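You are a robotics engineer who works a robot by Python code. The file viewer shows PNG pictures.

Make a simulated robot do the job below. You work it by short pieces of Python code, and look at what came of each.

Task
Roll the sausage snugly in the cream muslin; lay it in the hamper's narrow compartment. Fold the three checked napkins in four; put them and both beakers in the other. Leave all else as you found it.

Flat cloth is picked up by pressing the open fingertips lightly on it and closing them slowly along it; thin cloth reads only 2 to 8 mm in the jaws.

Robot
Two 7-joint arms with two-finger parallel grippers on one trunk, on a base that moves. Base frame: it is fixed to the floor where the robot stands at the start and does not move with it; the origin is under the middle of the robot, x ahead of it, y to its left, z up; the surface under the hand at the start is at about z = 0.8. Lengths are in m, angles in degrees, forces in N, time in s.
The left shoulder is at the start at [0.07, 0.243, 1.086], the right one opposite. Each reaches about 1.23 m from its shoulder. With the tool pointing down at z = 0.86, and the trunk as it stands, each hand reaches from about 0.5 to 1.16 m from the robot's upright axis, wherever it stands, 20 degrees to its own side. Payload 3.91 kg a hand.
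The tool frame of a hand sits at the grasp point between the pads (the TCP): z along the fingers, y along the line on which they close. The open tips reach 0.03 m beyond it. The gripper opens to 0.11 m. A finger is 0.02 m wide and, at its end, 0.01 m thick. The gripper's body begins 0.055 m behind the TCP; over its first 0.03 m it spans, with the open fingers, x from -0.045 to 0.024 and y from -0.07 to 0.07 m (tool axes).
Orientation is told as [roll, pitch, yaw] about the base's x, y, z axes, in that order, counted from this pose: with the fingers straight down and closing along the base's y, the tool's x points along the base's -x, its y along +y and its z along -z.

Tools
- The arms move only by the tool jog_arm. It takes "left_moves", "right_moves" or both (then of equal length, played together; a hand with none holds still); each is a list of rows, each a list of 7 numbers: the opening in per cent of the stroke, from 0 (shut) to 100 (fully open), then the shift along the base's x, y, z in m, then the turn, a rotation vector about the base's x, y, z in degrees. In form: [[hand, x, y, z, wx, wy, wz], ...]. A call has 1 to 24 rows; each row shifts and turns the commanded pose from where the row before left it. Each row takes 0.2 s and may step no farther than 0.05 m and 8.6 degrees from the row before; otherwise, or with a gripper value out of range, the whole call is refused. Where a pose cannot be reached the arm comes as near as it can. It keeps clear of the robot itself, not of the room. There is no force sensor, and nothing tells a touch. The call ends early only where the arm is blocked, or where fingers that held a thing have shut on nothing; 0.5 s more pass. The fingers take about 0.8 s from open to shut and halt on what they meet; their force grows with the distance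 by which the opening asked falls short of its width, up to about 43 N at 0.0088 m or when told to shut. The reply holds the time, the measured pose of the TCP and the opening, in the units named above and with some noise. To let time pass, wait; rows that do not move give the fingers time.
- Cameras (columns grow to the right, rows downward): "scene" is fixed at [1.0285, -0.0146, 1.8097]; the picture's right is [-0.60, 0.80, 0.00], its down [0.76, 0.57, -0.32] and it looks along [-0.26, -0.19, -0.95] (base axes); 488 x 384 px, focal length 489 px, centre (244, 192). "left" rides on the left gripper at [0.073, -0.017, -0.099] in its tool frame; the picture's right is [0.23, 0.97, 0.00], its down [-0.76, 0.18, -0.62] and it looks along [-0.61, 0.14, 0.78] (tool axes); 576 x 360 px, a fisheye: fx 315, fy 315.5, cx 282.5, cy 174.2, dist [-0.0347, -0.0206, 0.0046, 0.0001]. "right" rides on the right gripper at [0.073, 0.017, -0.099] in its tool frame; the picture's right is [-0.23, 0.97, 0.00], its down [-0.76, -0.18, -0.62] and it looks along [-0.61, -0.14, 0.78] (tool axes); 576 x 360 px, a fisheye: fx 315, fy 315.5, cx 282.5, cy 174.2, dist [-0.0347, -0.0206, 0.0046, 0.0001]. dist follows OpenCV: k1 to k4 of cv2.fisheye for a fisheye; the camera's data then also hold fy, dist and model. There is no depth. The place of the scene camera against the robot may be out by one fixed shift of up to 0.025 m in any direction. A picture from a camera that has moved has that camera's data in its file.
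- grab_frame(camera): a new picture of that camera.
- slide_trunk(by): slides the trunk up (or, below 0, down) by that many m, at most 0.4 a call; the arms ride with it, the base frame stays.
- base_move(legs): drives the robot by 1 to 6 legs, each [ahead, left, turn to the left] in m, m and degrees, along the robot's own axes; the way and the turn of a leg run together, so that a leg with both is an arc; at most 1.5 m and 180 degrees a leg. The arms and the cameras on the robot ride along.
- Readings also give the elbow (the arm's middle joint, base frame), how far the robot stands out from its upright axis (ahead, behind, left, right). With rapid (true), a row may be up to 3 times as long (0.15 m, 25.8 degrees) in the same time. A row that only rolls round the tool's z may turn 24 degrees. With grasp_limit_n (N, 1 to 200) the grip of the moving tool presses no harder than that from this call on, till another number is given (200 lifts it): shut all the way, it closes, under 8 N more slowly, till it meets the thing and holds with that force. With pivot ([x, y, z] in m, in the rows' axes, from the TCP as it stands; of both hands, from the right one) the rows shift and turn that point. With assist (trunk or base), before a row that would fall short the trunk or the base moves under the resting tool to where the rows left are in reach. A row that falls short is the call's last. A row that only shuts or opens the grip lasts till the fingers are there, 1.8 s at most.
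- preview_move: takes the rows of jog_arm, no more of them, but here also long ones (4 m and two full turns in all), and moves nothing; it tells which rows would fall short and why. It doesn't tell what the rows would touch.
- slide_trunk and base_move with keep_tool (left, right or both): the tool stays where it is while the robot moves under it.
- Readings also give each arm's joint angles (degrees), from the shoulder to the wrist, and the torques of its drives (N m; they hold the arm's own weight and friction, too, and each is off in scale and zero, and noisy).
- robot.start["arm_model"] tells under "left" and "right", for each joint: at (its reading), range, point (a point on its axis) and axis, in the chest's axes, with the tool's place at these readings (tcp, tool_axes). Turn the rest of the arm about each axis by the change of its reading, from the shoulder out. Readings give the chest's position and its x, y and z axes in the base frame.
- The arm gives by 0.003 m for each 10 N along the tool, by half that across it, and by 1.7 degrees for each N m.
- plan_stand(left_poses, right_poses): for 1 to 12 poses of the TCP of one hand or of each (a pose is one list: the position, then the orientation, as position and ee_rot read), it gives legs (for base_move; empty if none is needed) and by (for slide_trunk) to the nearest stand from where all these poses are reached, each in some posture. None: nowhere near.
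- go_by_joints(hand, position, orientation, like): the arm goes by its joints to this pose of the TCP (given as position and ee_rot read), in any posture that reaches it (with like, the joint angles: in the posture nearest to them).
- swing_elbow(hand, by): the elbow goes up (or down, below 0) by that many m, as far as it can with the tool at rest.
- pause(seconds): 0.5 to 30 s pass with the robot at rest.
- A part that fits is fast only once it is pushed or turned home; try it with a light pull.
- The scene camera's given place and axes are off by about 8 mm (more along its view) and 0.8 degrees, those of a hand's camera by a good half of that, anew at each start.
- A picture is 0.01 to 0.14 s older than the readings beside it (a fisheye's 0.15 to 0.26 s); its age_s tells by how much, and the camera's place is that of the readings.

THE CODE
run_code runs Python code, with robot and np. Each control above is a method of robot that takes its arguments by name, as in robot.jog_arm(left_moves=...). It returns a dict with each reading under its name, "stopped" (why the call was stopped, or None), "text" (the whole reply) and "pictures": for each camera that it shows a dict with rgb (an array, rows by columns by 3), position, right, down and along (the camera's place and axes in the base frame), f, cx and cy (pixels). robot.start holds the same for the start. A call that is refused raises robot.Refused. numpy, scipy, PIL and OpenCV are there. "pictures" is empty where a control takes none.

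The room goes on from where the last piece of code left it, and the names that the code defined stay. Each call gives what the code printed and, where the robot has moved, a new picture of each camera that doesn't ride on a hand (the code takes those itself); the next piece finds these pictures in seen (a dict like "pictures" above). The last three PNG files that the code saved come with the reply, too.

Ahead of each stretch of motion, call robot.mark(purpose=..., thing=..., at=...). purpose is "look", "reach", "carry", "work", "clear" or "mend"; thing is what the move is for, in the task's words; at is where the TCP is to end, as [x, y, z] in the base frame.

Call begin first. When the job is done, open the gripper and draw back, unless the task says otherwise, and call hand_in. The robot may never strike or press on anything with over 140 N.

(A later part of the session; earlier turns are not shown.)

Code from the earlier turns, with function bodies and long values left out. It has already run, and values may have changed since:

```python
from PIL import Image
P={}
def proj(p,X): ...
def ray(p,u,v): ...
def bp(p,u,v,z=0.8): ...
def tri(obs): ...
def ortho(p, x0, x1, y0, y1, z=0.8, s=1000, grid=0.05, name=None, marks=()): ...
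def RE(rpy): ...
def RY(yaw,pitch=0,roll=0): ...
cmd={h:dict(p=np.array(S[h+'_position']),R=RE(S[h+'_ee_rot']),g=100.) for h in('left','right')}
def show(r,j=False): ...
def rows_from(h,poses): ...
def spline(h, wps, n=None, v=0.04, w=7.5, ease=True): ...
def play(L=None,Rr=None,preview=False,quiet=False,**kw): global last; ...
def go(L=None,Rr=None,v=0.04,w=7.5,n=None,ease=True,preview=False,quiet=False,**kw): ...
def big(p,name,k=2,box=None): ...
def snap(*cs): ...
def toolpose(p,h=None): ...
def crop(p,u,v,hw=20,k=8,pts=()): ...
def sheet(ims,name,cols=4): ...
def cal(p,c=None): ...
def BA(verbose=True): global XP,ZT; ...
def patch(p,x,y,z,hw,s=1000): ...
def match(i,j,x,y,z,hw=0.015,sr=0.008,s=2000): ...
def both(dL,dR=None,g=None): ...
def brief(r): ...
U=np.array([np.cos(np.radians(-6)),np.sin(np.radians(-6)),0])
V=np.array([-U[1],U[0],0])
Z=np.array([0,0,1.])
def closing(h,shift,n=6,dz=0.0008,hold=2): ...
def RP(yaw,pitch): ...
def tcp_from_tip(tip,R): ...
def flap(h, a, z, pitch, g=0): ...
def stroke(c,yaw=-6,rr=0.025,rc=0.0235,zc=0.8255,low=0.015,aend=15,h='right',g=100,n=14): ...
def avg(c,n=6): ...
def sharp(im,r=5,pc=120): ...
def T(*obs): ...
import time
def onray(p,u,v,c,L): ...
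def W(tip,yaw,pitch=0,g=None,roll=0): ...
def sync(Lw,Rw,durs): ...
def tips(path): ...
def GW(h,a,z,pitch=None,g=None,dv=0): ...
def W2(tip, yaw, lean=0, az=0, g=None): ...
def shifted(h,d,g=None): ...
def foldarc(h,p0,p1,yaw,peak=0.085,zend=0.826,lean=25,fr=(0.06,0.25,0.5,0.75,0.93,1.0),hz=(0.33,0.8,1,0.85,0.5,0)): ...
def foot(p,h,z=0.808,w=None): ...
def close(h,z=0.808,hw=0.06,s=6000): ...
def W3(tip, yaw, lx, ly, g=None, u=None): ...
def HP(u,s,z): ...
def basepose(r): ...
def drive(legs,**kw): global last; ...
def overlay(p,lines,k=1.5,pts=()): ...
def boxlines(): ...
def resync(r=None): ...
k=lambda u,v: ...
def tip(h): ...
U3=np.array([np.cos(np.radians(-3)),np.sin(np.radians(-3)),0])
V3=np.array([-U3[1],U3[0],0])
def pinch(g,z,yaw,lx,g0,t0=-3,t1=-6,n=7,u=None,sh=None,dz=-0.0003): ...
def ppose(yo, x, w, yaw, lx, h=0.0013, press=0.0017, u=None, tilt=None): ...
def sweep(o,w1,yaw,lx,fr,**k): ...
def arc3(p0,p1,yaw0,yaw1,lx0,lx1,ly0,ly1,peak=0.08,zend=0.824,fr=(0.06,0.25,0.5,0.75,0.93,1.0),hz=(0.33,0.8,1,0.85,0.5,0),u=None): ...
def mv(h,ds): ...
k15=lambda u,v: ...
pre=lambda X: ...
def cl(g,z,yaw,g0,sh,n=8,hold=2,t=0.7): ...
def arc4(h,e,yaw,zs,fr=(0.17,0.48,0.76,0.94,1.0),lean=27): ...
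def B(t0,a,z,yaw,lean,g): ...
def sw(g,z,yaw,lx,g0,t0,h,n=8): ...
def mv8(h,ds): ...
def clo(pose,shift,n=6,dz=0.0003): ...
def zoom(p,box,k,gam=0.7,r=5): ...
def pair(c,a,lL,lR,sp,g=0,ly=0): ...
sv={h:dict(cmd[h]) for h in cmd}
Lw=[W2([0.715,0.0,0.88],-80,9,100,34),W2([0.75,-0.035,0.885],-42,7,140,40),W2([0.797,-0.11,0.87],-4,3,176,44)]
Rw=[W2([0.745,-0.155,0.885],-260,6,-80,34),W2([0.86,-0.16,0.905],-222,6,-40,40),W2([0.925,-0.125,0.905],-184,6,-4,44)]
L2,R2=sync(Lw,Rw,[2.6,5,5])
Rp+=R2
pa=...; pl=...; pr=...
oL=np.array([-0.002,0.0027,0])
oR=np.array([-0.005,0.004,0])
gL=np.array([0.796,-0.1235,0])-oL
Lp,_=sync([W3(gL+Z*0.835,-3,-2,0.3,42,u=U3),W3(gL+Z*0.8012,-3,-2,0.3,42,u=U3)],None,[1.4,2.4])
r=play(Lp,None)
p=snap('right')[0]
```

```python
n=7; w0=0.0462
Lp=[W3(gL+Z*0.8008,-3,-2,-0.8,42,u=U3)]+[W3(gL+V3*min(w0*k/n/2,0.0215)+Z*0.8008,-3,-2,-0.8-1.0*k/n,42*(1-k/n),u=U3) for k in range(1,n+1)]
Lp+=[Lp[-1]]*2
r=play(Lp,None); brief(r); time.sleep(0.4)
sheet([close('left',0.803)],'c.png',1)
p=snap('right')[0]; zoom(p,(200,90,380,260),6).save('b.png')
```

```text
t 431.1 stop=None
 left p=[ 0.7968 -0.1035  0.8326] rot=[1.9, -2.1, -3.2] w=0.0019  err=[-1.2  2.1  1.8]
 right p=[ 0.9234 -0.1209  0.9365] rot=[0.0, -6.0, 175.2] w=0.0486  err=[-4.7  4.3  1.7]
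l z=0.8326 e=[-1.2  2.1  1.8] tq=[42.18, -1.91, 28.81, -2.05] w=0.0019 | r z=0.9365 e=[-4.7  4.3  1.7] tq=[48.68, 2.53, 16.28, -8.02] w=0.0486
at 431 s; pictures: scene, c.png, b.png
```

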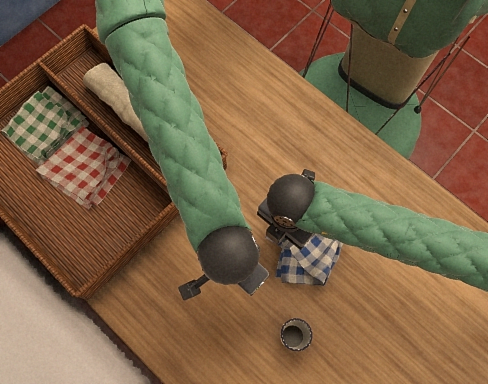

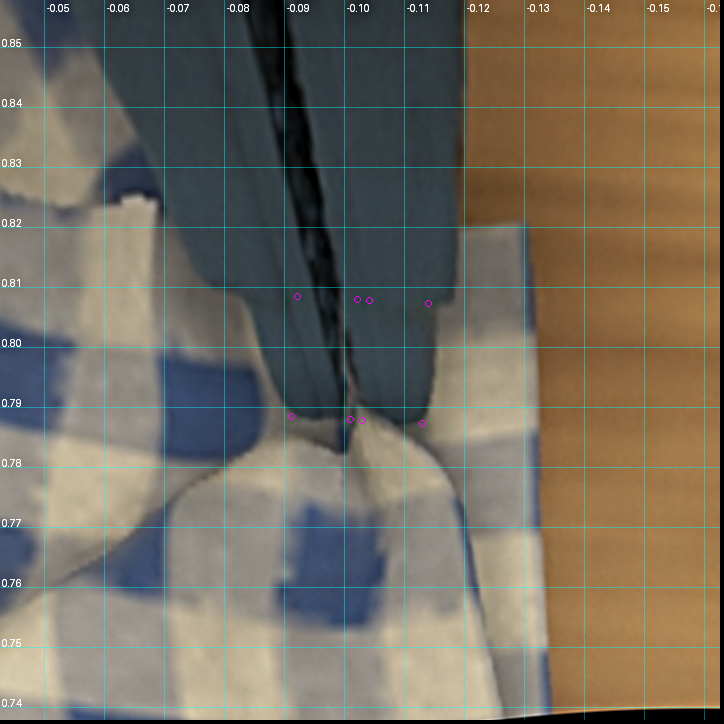

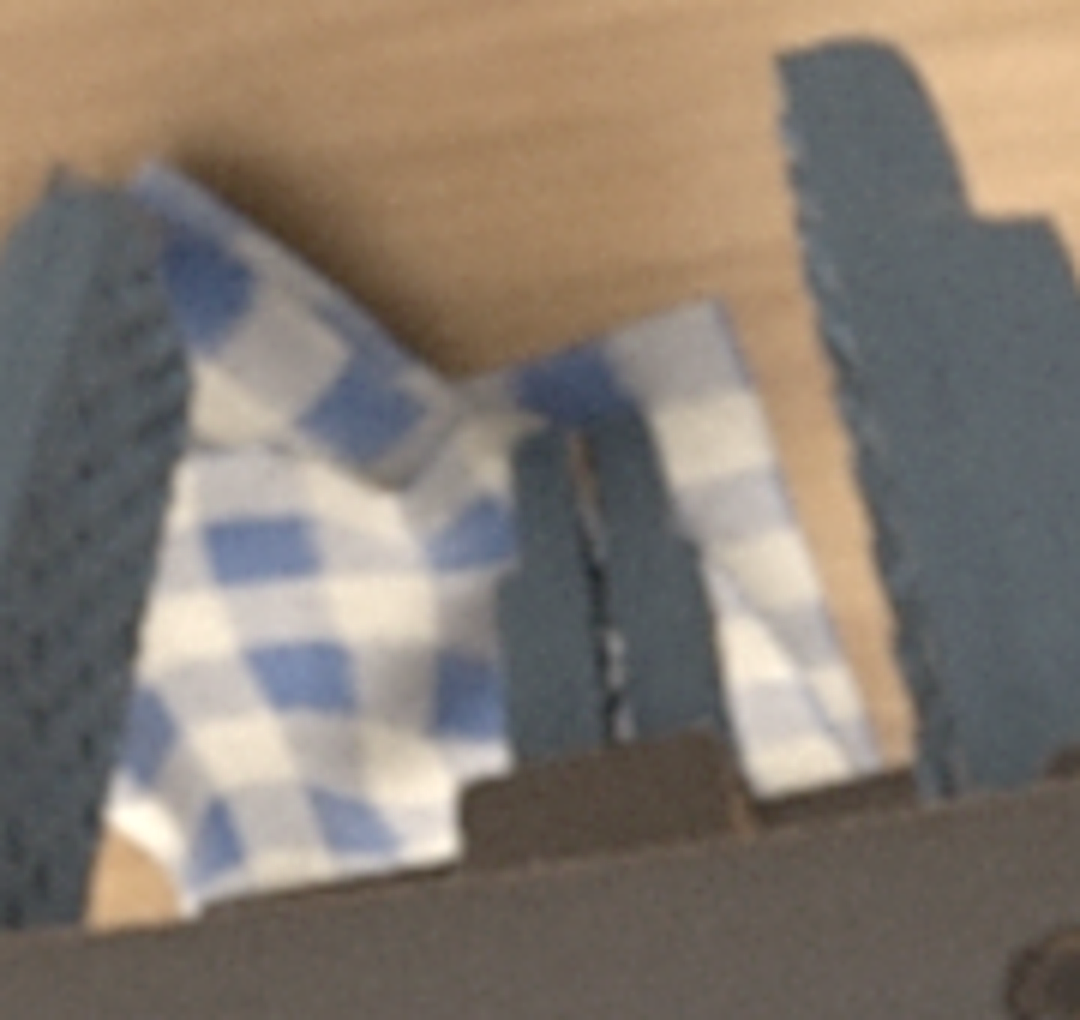

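```python
gR=np.array([0.809,-0.111,0])-oR
Lw=[W2([0.785,-0.102,0.845],-1,4,177,0),W2([0.735,-0.095,0.895],6,8,177,0),W2([0.685,-0.085,0.905],12,10,177,0)]
Rw=[W2([0.915,-0.123,0.90],-184,6,-4,44),W2([0.865,-0.118,0.88],-182,4,-4,44),W3(gR+Z*0.84,-180,2,-0.6,44,u=np.array([1.,0,0]))]
Lp,Rp=sync(Lw,Rw,[2,3,3])
r=play(Lp,Rp,preview=True)
if r['text'].startswith('every'):
    r=play(Lp,Rp); brief(r); time.sleep(0.6)
    sheet([close('right',0.802)],'c.png',1); p=snap('left')[0]
    sheet([Image.fromarray(P[h]['rgb']).resize((1152,720),Image.BICUBIC) for h in('left','right')],'b.png',1)
```

```text
every row is in reach
t 433.4 stop=None
 left p=[ 0.6787 -0.0821  0.9347] rot=[-2.5, -9.5, 11.9] w=0.0019  err=[-1.1  2.6  0.2]
 right p=[ 0.8105 -0.111   0.8715] rot=[-0.8, -2.0, 179.6] w=0.0486  err=[-4.5  4.3  1.5]
l z=0.9347 e=[-1.1  2.6  0.2] tq=[35.99, -4.23, 28.63, -3.46] w=0.0019 | r z=0.8715 e=[-4.5  4.3  1.5] tq=[44.38, 3.71, 16.16, -6.85] w=0.0486
at 433 s; pictures: scene, c.png, b.png
```

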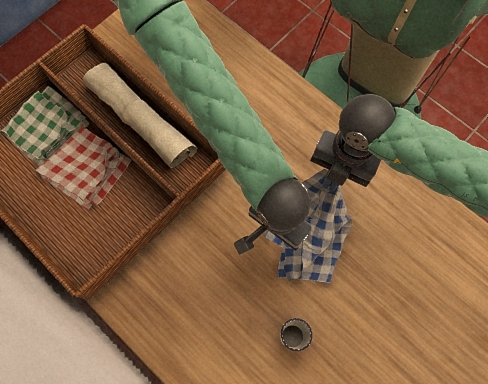

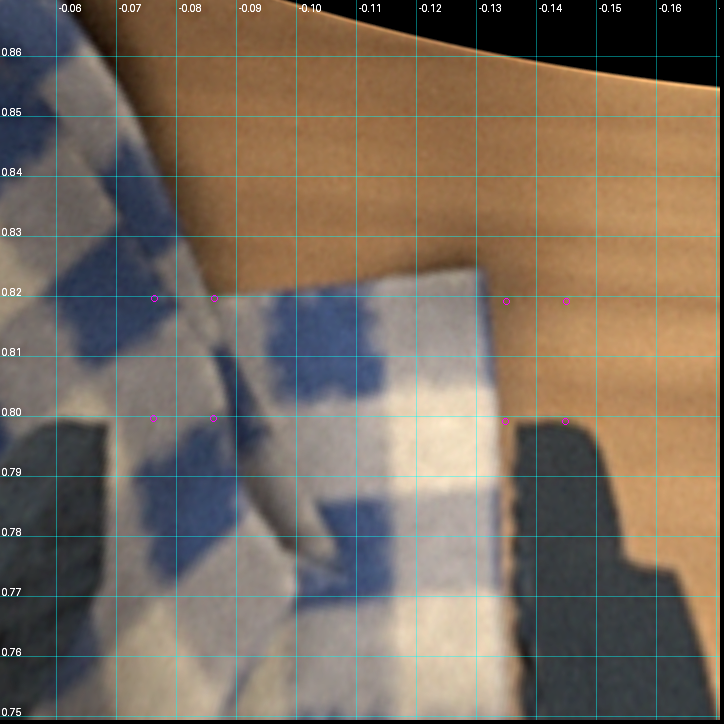

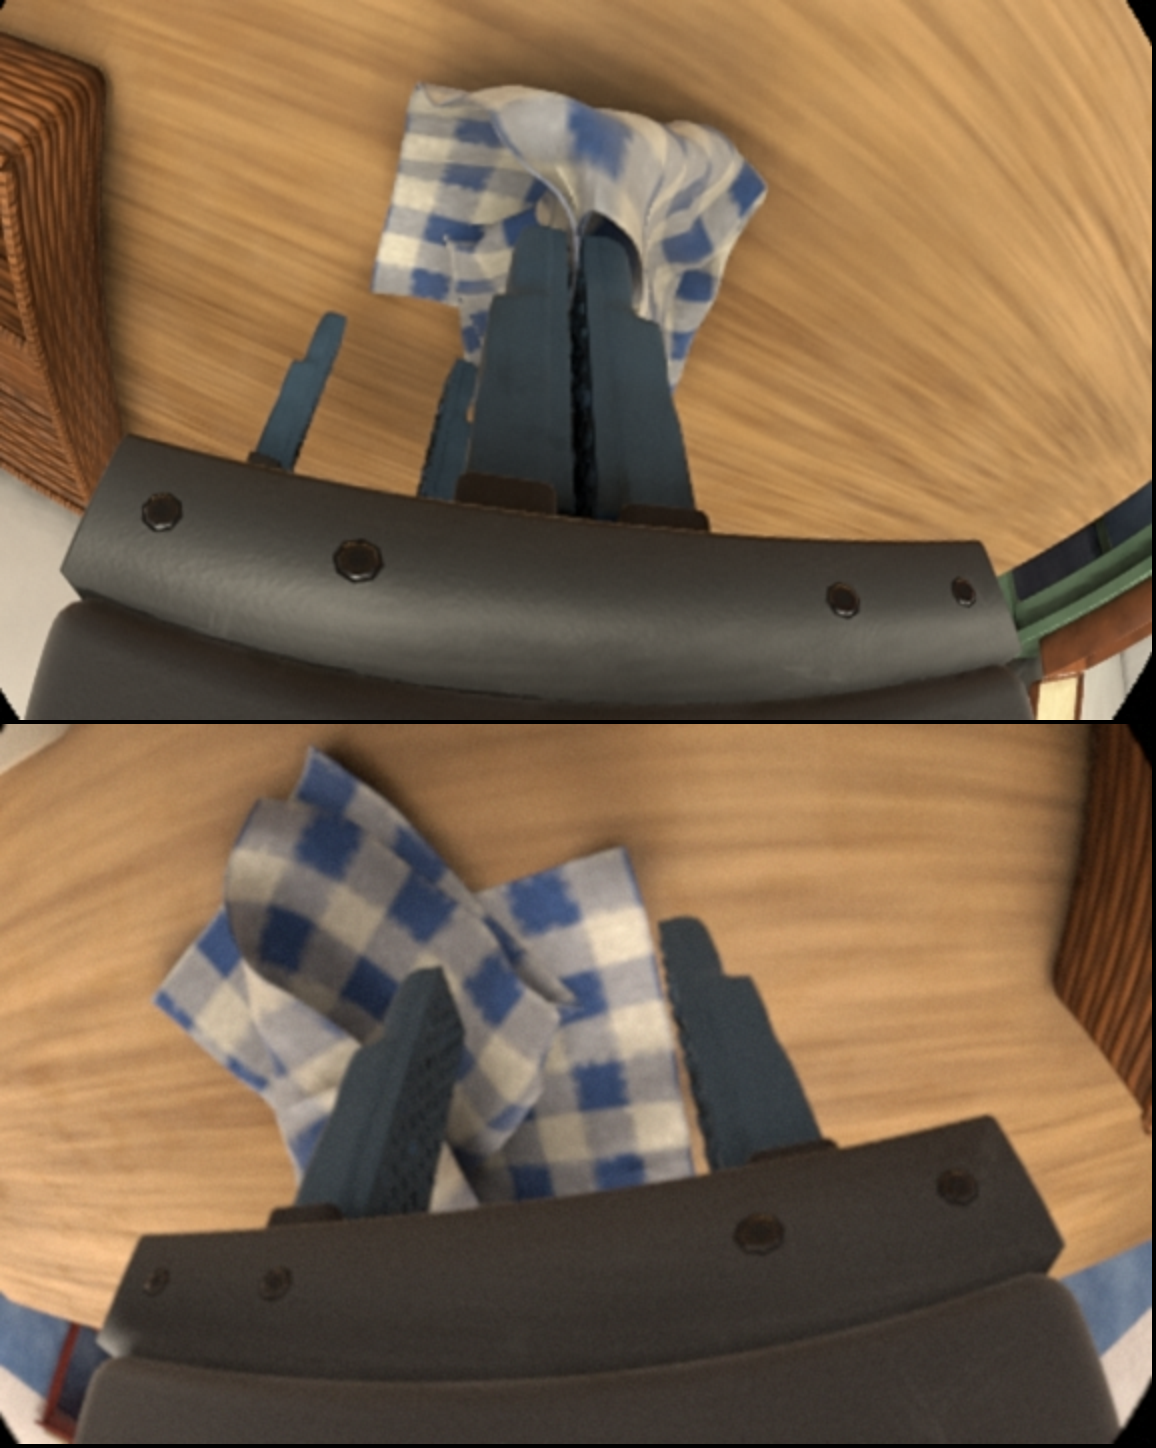

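```python
UX=np.array([1.,0,0]); VY=np.array([0,1.,0])
gR=np.array([0.8135,-0.1135,0])-oR; w0=0.0462; n=8
Rp=[W3(gR+Z*z,-180,1,-1.5,42,u=UX) for z in(0.828,0.812,0.802,0.7972,0.7972)]
d0=(w0/2+0.01)*np.sin(np.radians(1.5))
for k in range(1,n+1):
    w=w0*(1-k/n); th=min(np.degrees(np.arcsin(0.0013/(w+0.01))),3.0); d=(w/2+0.01)*np.sin(np.radians(th))
    Rp.append(W3(gR+VY*min((w0-w)/2,0.0215)+Z*(0.7972+d-d0),-180,1,-th,w/0.0011,u=UX))
Rp+=[Rp[-1]]*2
r=play(None,Rp); brief(r); time.sleep(0.4)
sheet([close('right',0.802)],'c.png',1); p=snap('left')[0]
sheet([Image.fromarray(P[h]['rgb']).resize((1152,720),Image.BICUBIC) for h in('left','right')],'b.png',1)
```

```text
t 436.4 stop=None
 left p=[ 0.6786 -0.0822  0.9348] rot=[-2.5, -9.5, 11.9] w=0.0019  err=[-1.2  2.5  0.3]
 right p=[ 0.8147 -0.093   0.8315] rot=[-3.0, -1.1, 179.7] w=0.0019  err=[-4.3  4.6  4.7]
l z=0.9348 e=[-1.2  2.5  0.3] tq=[36.15, -2.92, 29.64, -4.43] w=0.0019 | r z=0.8315 e=[-4.3  4.6  4.7] tq=[41.88, 1.14, 14.03, -5.59] w=0.0019
at 436 s; pictures: scene, c.png, b.png
```

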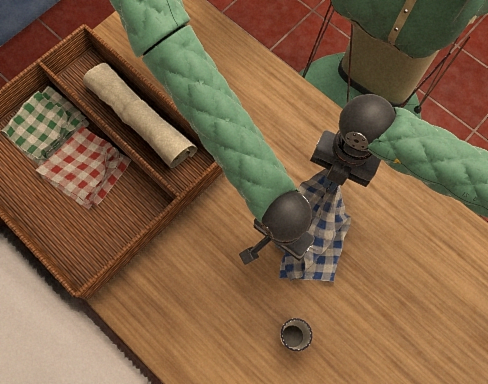

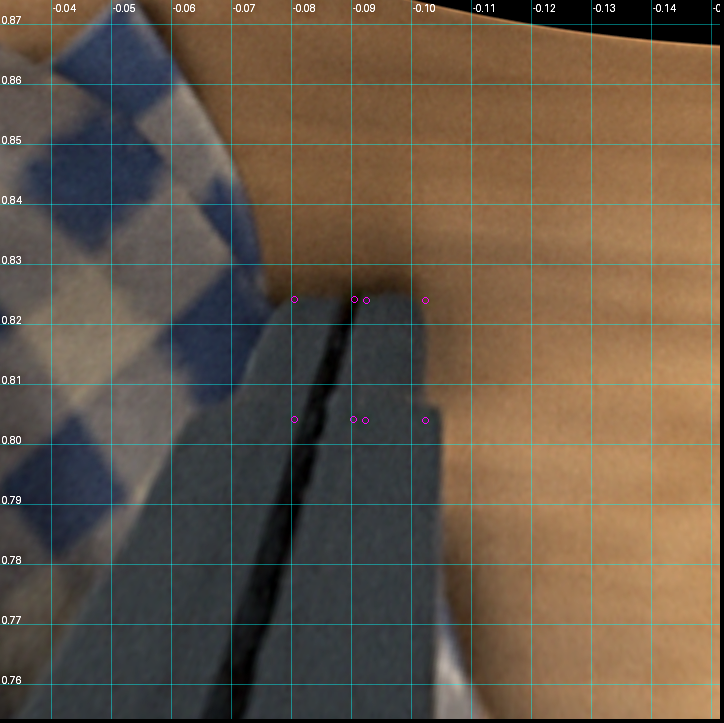

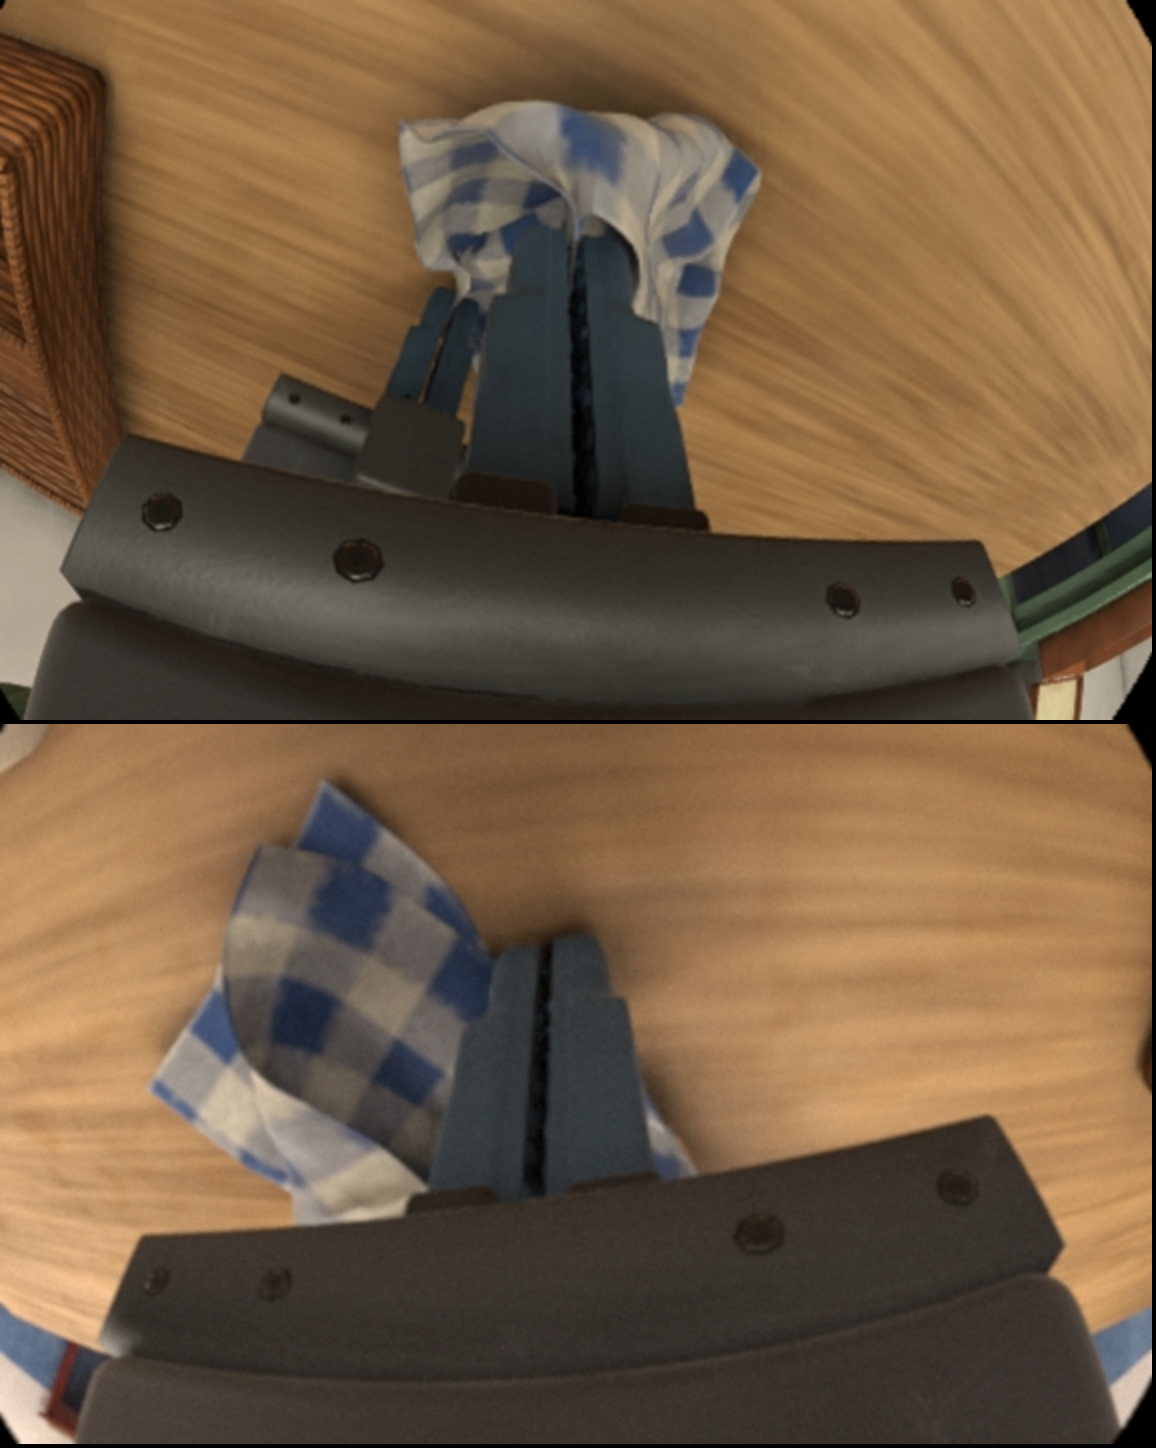

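```python
oL=np.array([-0.0015,0.0027,0]); oR=np.array([-0.0045,0.0045,0])
hL=np.array([0.84,0.126,1.10]); hR=hL-V*0.267
Lw=[W2([0.70,-0.03,0.965],32,8,140,0),W2([0.765,0.07,1.05],60,4,110,0),W2(hL-oL,84,0,90,0)]
Rw=[W2([0.828,-0.112,0.895],-208,2,-30,0),W2([0.825,-0.135,1.02],-244,2,-60,0),W2(hR-oR,-276,0,-90,0)]
Lp,Rp=sync(Lw,Rw,[4,5,4.6])
for h,pp in(('left',Lp),('right',Rp)):
    rr=np.array(rows_from(h,pp)); print(h,len(rr),np.linalg.norm(rr[:,1:4],axis=1).max(),np.linalg.norm(rr[:,4:],axis=1).max())
print(np.round(np.linalg.norm(tips(Lp)-tips(Rp),axis=1),3))
def both(dx,z,lean):
    d=U*dx; return W2(np.r_[(hL+d-oL)[:2],z],84,abs(lean),-6 if lean>=0 else 174,0),W2(np.r_[(hR+d-oR)[:2],z],-276,abs(lean),-6 if lean>=0 else 174,0)
ex=[both(0.03,1.08,0),both(-0.2,0.90,0),both(-0.06,0.824,20)]
L2,R2=sync(Lw+[e[0] for e in ex],Rw+[e[1] for e in ex],[4,5,4.6,1,7,6])
r=play(L2,R2,preview=True)
```

```text
left 15 0.03163410817506865 5.650439575976559
right 15 0.026696003341207124 7.12084921664563
[0.171 0.169 0.167 0.167 0.169 0.174 0.183 0.196 0.209 0.221 0.232 0.244 0.256 0.264 0.268]
every row is in reach
at 436 s; pictures: scene
```

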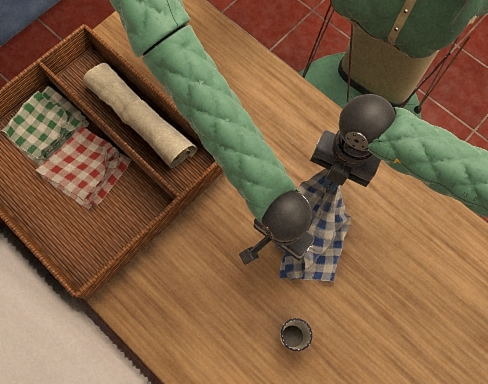

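```python
r=play(Lp,Rp); show(r,True); time.sleep(1.0)
ps=snap('scene','left','right')
big(ps[0],'a.png',3.2,(170,100,488,384))
sheet([Image.fromarray(P[h]['rgb']).resize((1152,720),Image.BICUBIC) for h in('left','right')],'b.png',1)
```

```text
t 439.9 stop=None
 left p=[0.8399 0.1253 1.1298] rot=[0.5, 0.4, 83.9] w=0.0020  err=[-1.6  2.  -0.2]
 right p=[ 0.8114 -0.1376  1.1325] rot=[-0.1, -0.3, 83.3] w=0.0017  err=[-5.2  6.4  2.5]
t 439.9 stop=None
 left p=[0.8399 0.1253 1.1298] rot=[0.5, 0.4, 83.9] w=0.0020  err=[-1.6  2.  -0.2]
   q=[107.6, 56.6, -86.8, 102.3, 103.7, -105.2, 131.2] tq=[39.54, -6.98, 32.8, -7.91, -1.68, -0.37, 0.75] el=[0.478, 0.449, 1.188]
 right p=[ 0.8114 -0.1376  1.1325] rot=[-0.1, -0.3, 83.3] w=0.0017  err=[-5.2  6.4  2.5]
   q=[140.7, 10.6, -128.2, 97.0, -39.3, 67.5, 155.5] tq=[37.08, 7.65, 8.87, -11.98, -0.42, 1.25, -0.18] el=[0.533, -0.536, 1.488]
at 441 s; pictures: scene, a.png, b.png
```

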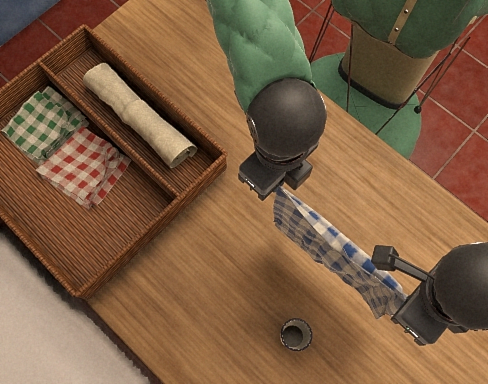

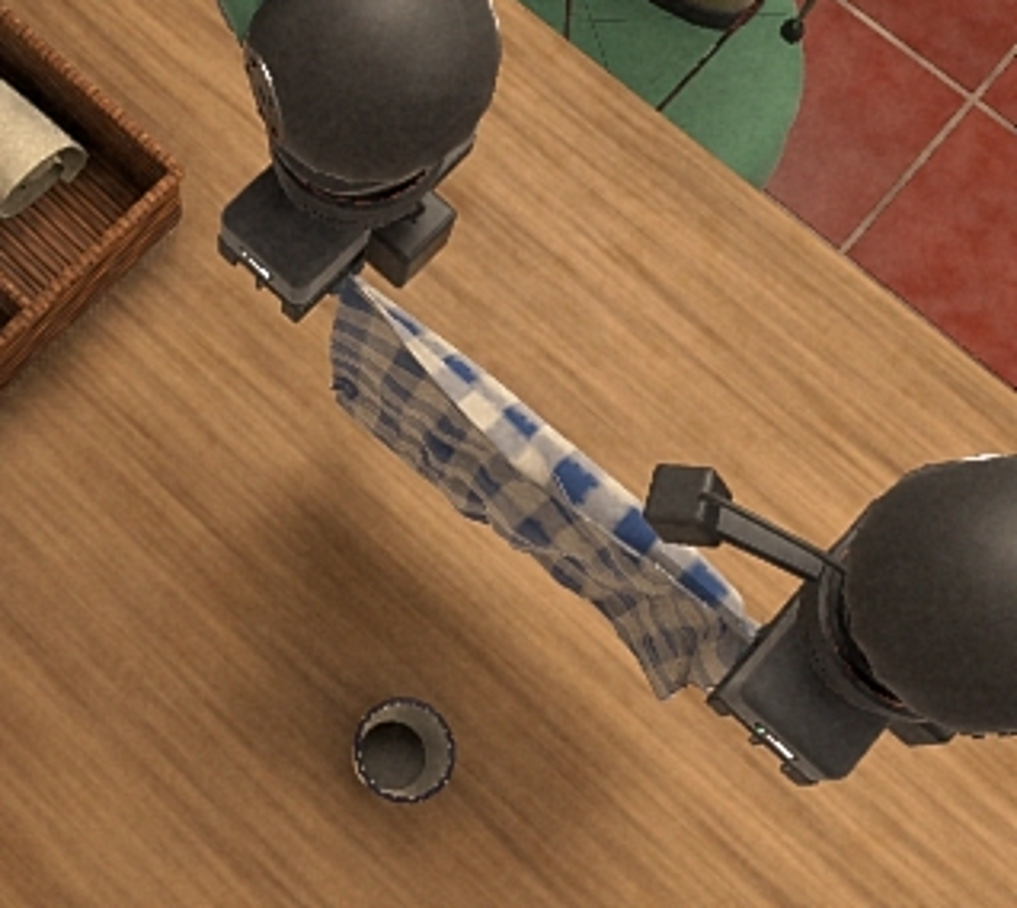

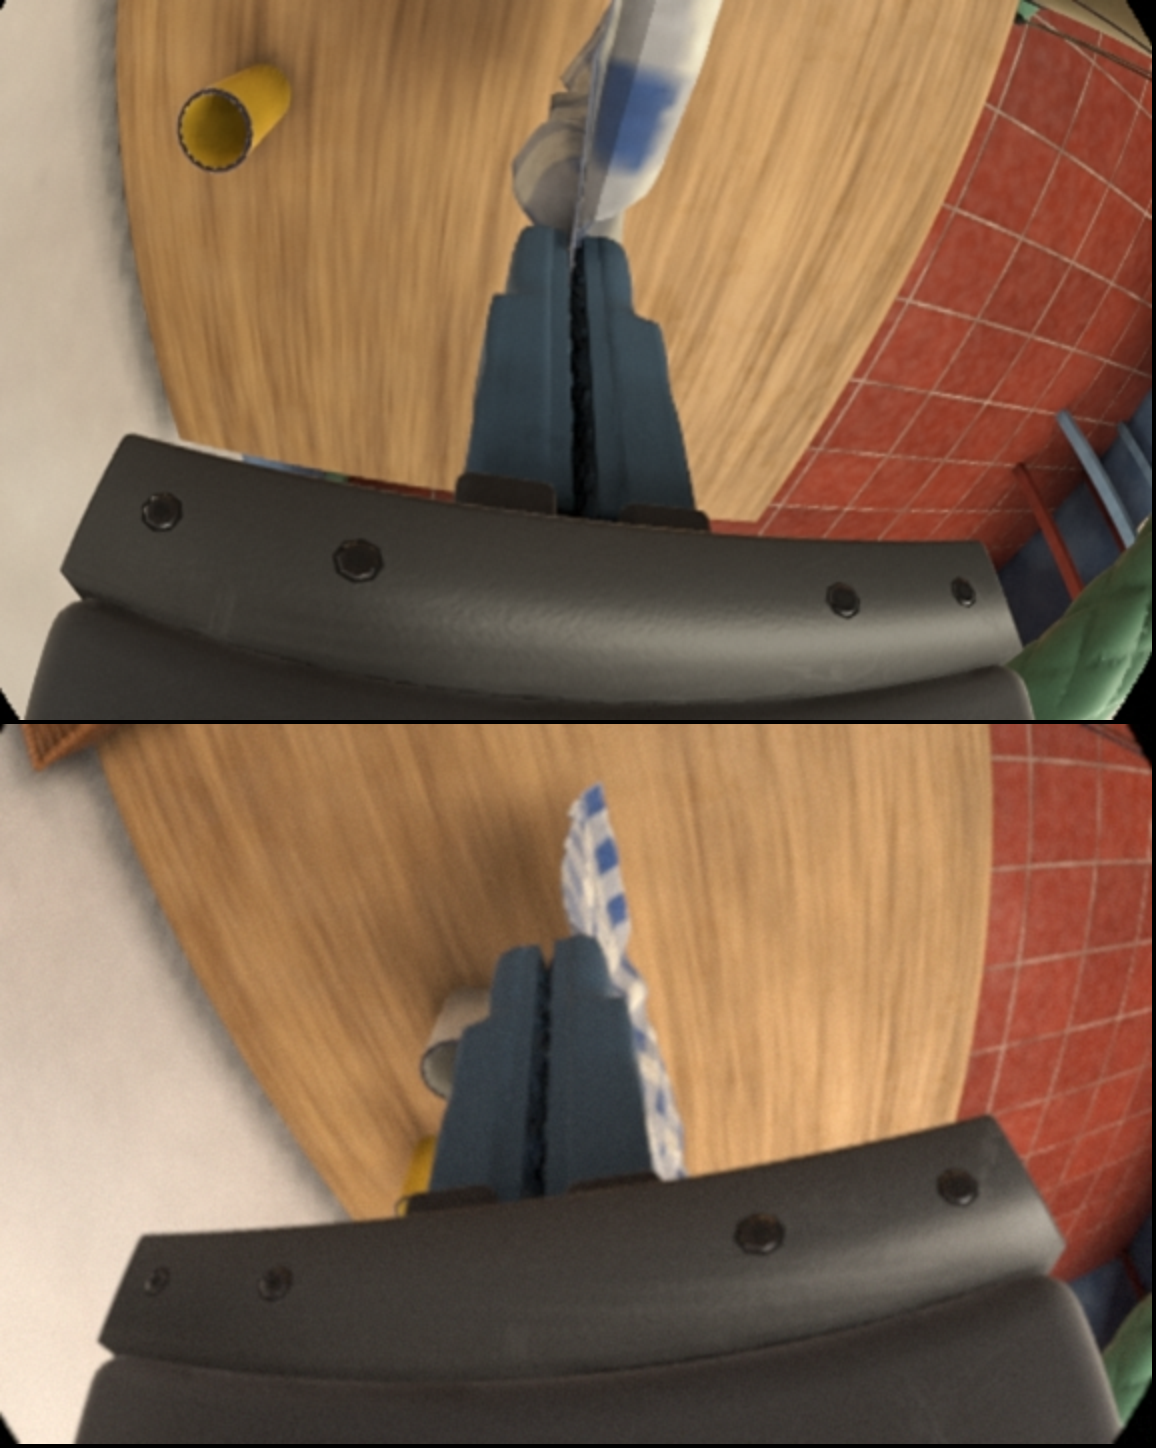

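```python
robot.mark(purpose='work',thing='blue checked napkin (first fold, anew)',at=[0.76,-0.135,0.853])
ex=[both(0.022,1.075,0),both(-0.015,1.032,0),both(-0.082,0.972,0),both(-0.15,0.92,0),both(-0.195,0.888,0)]
Lp,Rp=sync([e[0] for e in ex],[e[1] for e in ex],[1.6,1.8,2.5,2.5,2.2])
r=play(Lp,Rp); show(r,True); time.sleep(0.6)
pa=avg('scene',4); ps=snap('left','right')
sheet([sharp(ortho(cal(p),0.58,0.90,-0.2,0.2,z=0.802,s=2200,grid=0.02),4,80) for p in(pa,ps[0])],'a.png',2)
sheet([Image.fromarray(P[h]['rgb']).resize((1152,720),Image.BICUBIC) for h in('left','right')],'b.png',1)
```

```text
t 443.7 stop=None
 left p=[0.6467 0.1455 0.9185] rot=[0.4, 0.4, 84.0] w=0.0020  err=[-0.9  1.8  0.5]
 right p=[ 0.6182 -0.118   0.9213] rot=[-0.1, -0.4, 83.2] w=0.0017  err=[-4.5  5.7  3.3]
t 443.7 stop=None
 left p=[0.6467 0.1455 0.9185] rot=[0.4, 0.4, 84.0] w=0.0020  err=[-0.9  1.8  0.5]
   q=[96.4, 76.1, -93.4, 132.5, 93.1, -91.0, 139.7] tq=[22.85, -3.31, 29.12, -5.36, -1.5, -0.59, 0.74] el=[0.329, 0.533, 1.104]
 right p=[ 0.6182 -0.118   0.9213] rot=[-0.1, -0.4, 83.2] w=0.0017  err=[-4.5  5.7  3.3]
   q=[144.4, -2.6, -136.1, 123.8, -42.2, 34.1, 172.9] tq=[28.76, 13.15, 3.85, -5.59, 0.03, 1.61, -0.22] el=[0.51, -0.416, 1.51]
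at 444 s; pictures: scene, a.png, b.png
```

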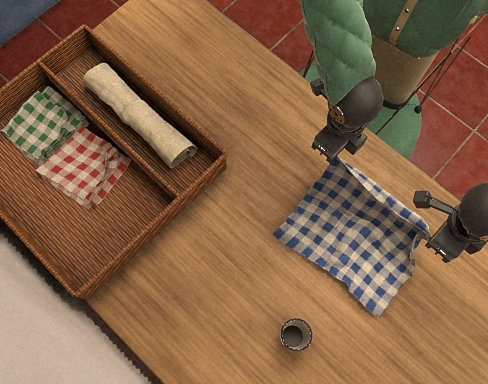

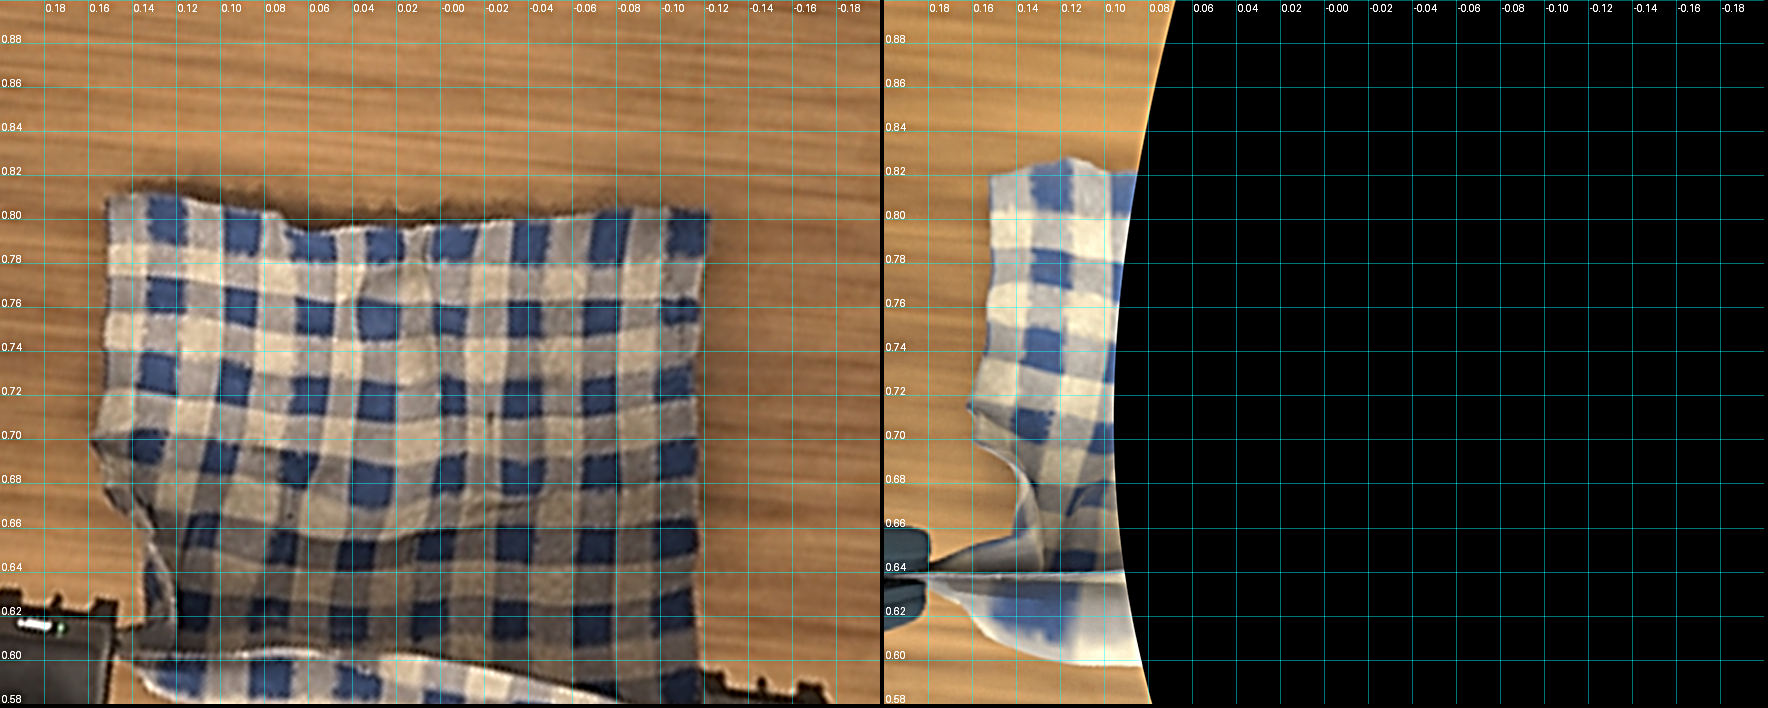

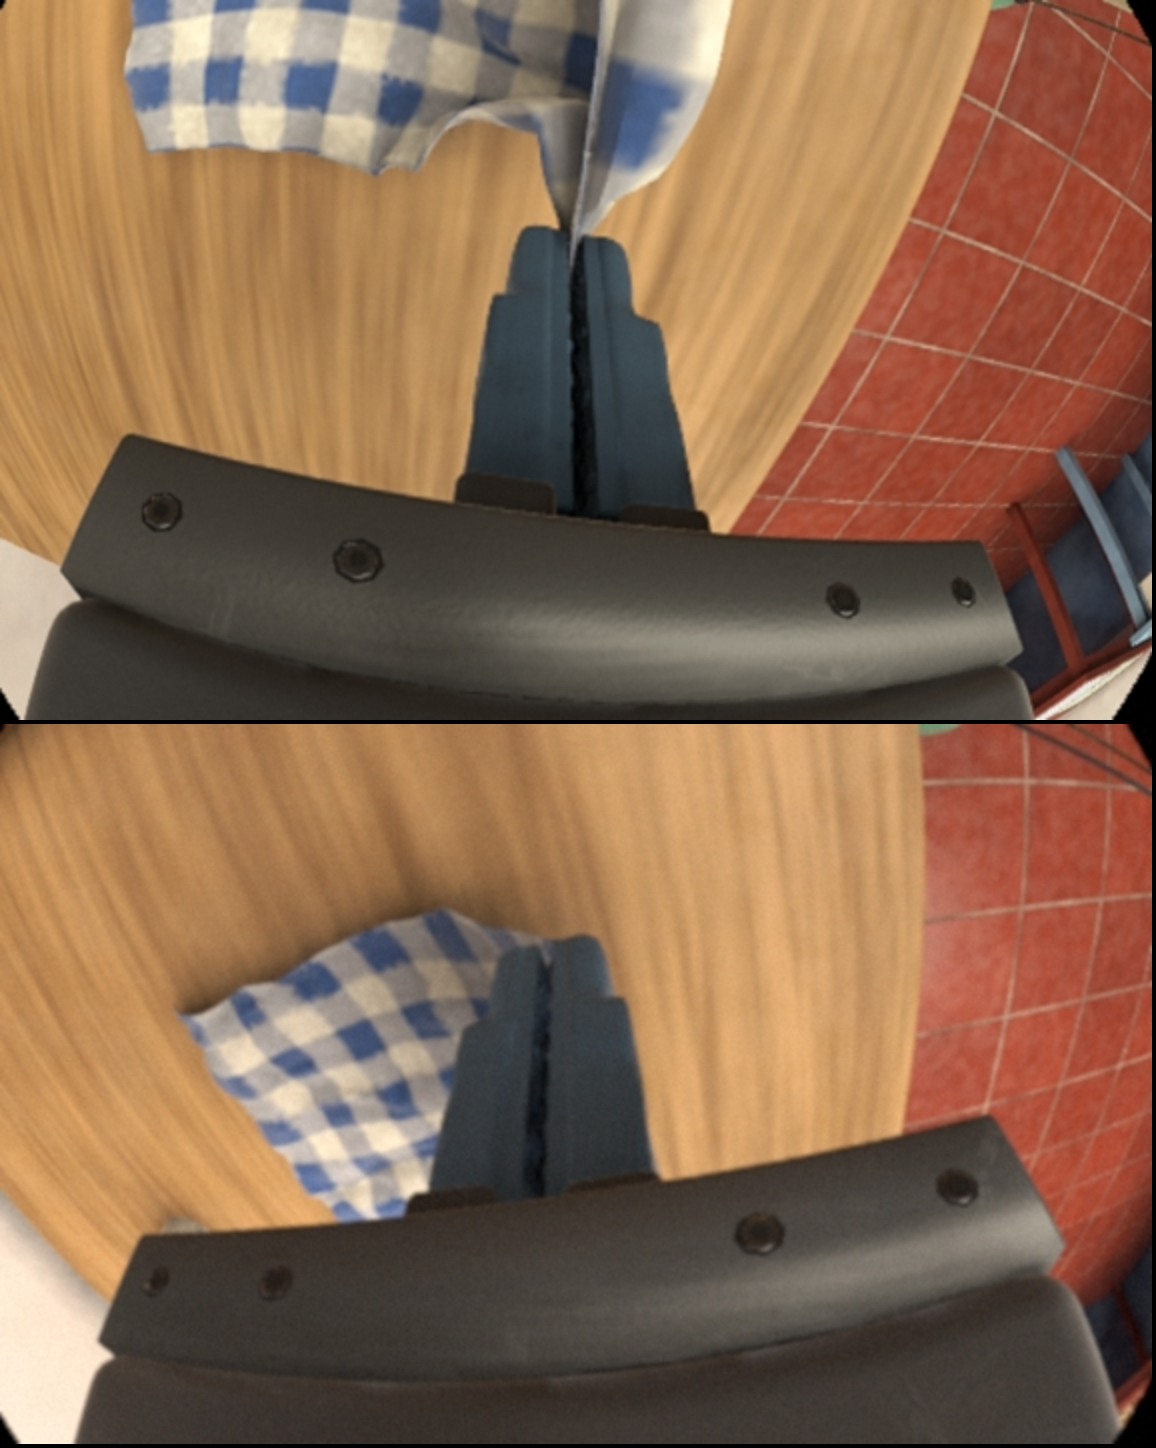

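```python
eL=np.array([0.766,0.147,0])-oL; eR=np.array([0.757,-0.1205,0])-oR
def arc5(h,e,yaw0,yaw1,zs,fr=(0.28,0.62,0.9,1.0),lean=24):
    p0=tip(h); p0[2]=0
    return [W2(p0+(e-p0)*f+Z*z,yaw0+(yaw1-yaw0)*f,lean*f,-2) for f,z in zip(fr,zs)]
Lw=arc5('left',eL,84,88,(0.892,0.877,0.848,0.823)); Rw=arc5('right',eR,-276,-272,(0.894,0.879,0.848,0.821))
Lp,Rp=sync(Lw,Rw,[2.2,2.6,2.4,2.2])
r=play(Lp,Rp,preview=True)
if r['text'].startswith('every'):
    r=play(Lp,Rp); show(r,True); time.sleep(0.6)
    pa=avg('scene',4); ps=snap('left','right')
    sheet([sharp(ortho(cal(p),0.62,0.86,-0.18,0.2,z=0.802,s=2400,grid=0.02),4,80) for p in(pa,ps[0],ps[1])],'a.png',2)
    sheet([Image.fromarray(P[h]['rgb']).resize((1152,720),Image.BICUBIC) for h in('left','right')],'b.png',1)
```

```text
every row is in reach
t 446.3 stop=None
 left p=[0.7784 0.1454 0.8512] rot=[24.1, 0.2, 88.2] w=0.0020  err=[-1.3  1.5  0.8]
 right p=[ 0.7685 -0.1192  0.8517] rot=[23.9, 0.2, 87.1] w=0.0017  err=[-5.2  6.2  3.3]
t 446.3 stop=None
 left p=[0.7784 0.1454 0.8512] rot=[24.1, 0.2, 88.2] w=0.0020  err=[-1.3  1.5  0.8]
   q=[91.2, 59.6, -97.4, 105.5, 105.1, -100.8, 134.1] tq=[38.83, 0.04, 32.26, -4.2, -1.37, -0.62, 0.74] el=[0.47, 0.466, 1.09]
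 right p=[ 0.7685 -0.1192  0.8517] rot=[23.9, 0.2, 87.1] w=0.0017  err=[-5.2  6.2  3.3]
   q=[119.2, 5.5, -133.7, 96.8, -32.8, 61.7, 147.4] tq=[44.42, 6.47, 9.48, -6.86, -0.35, 1.61, -0.24] el=[0.659, -0.49, 1.329]
at 446 s; pictures: scene, a.png, b.png
```

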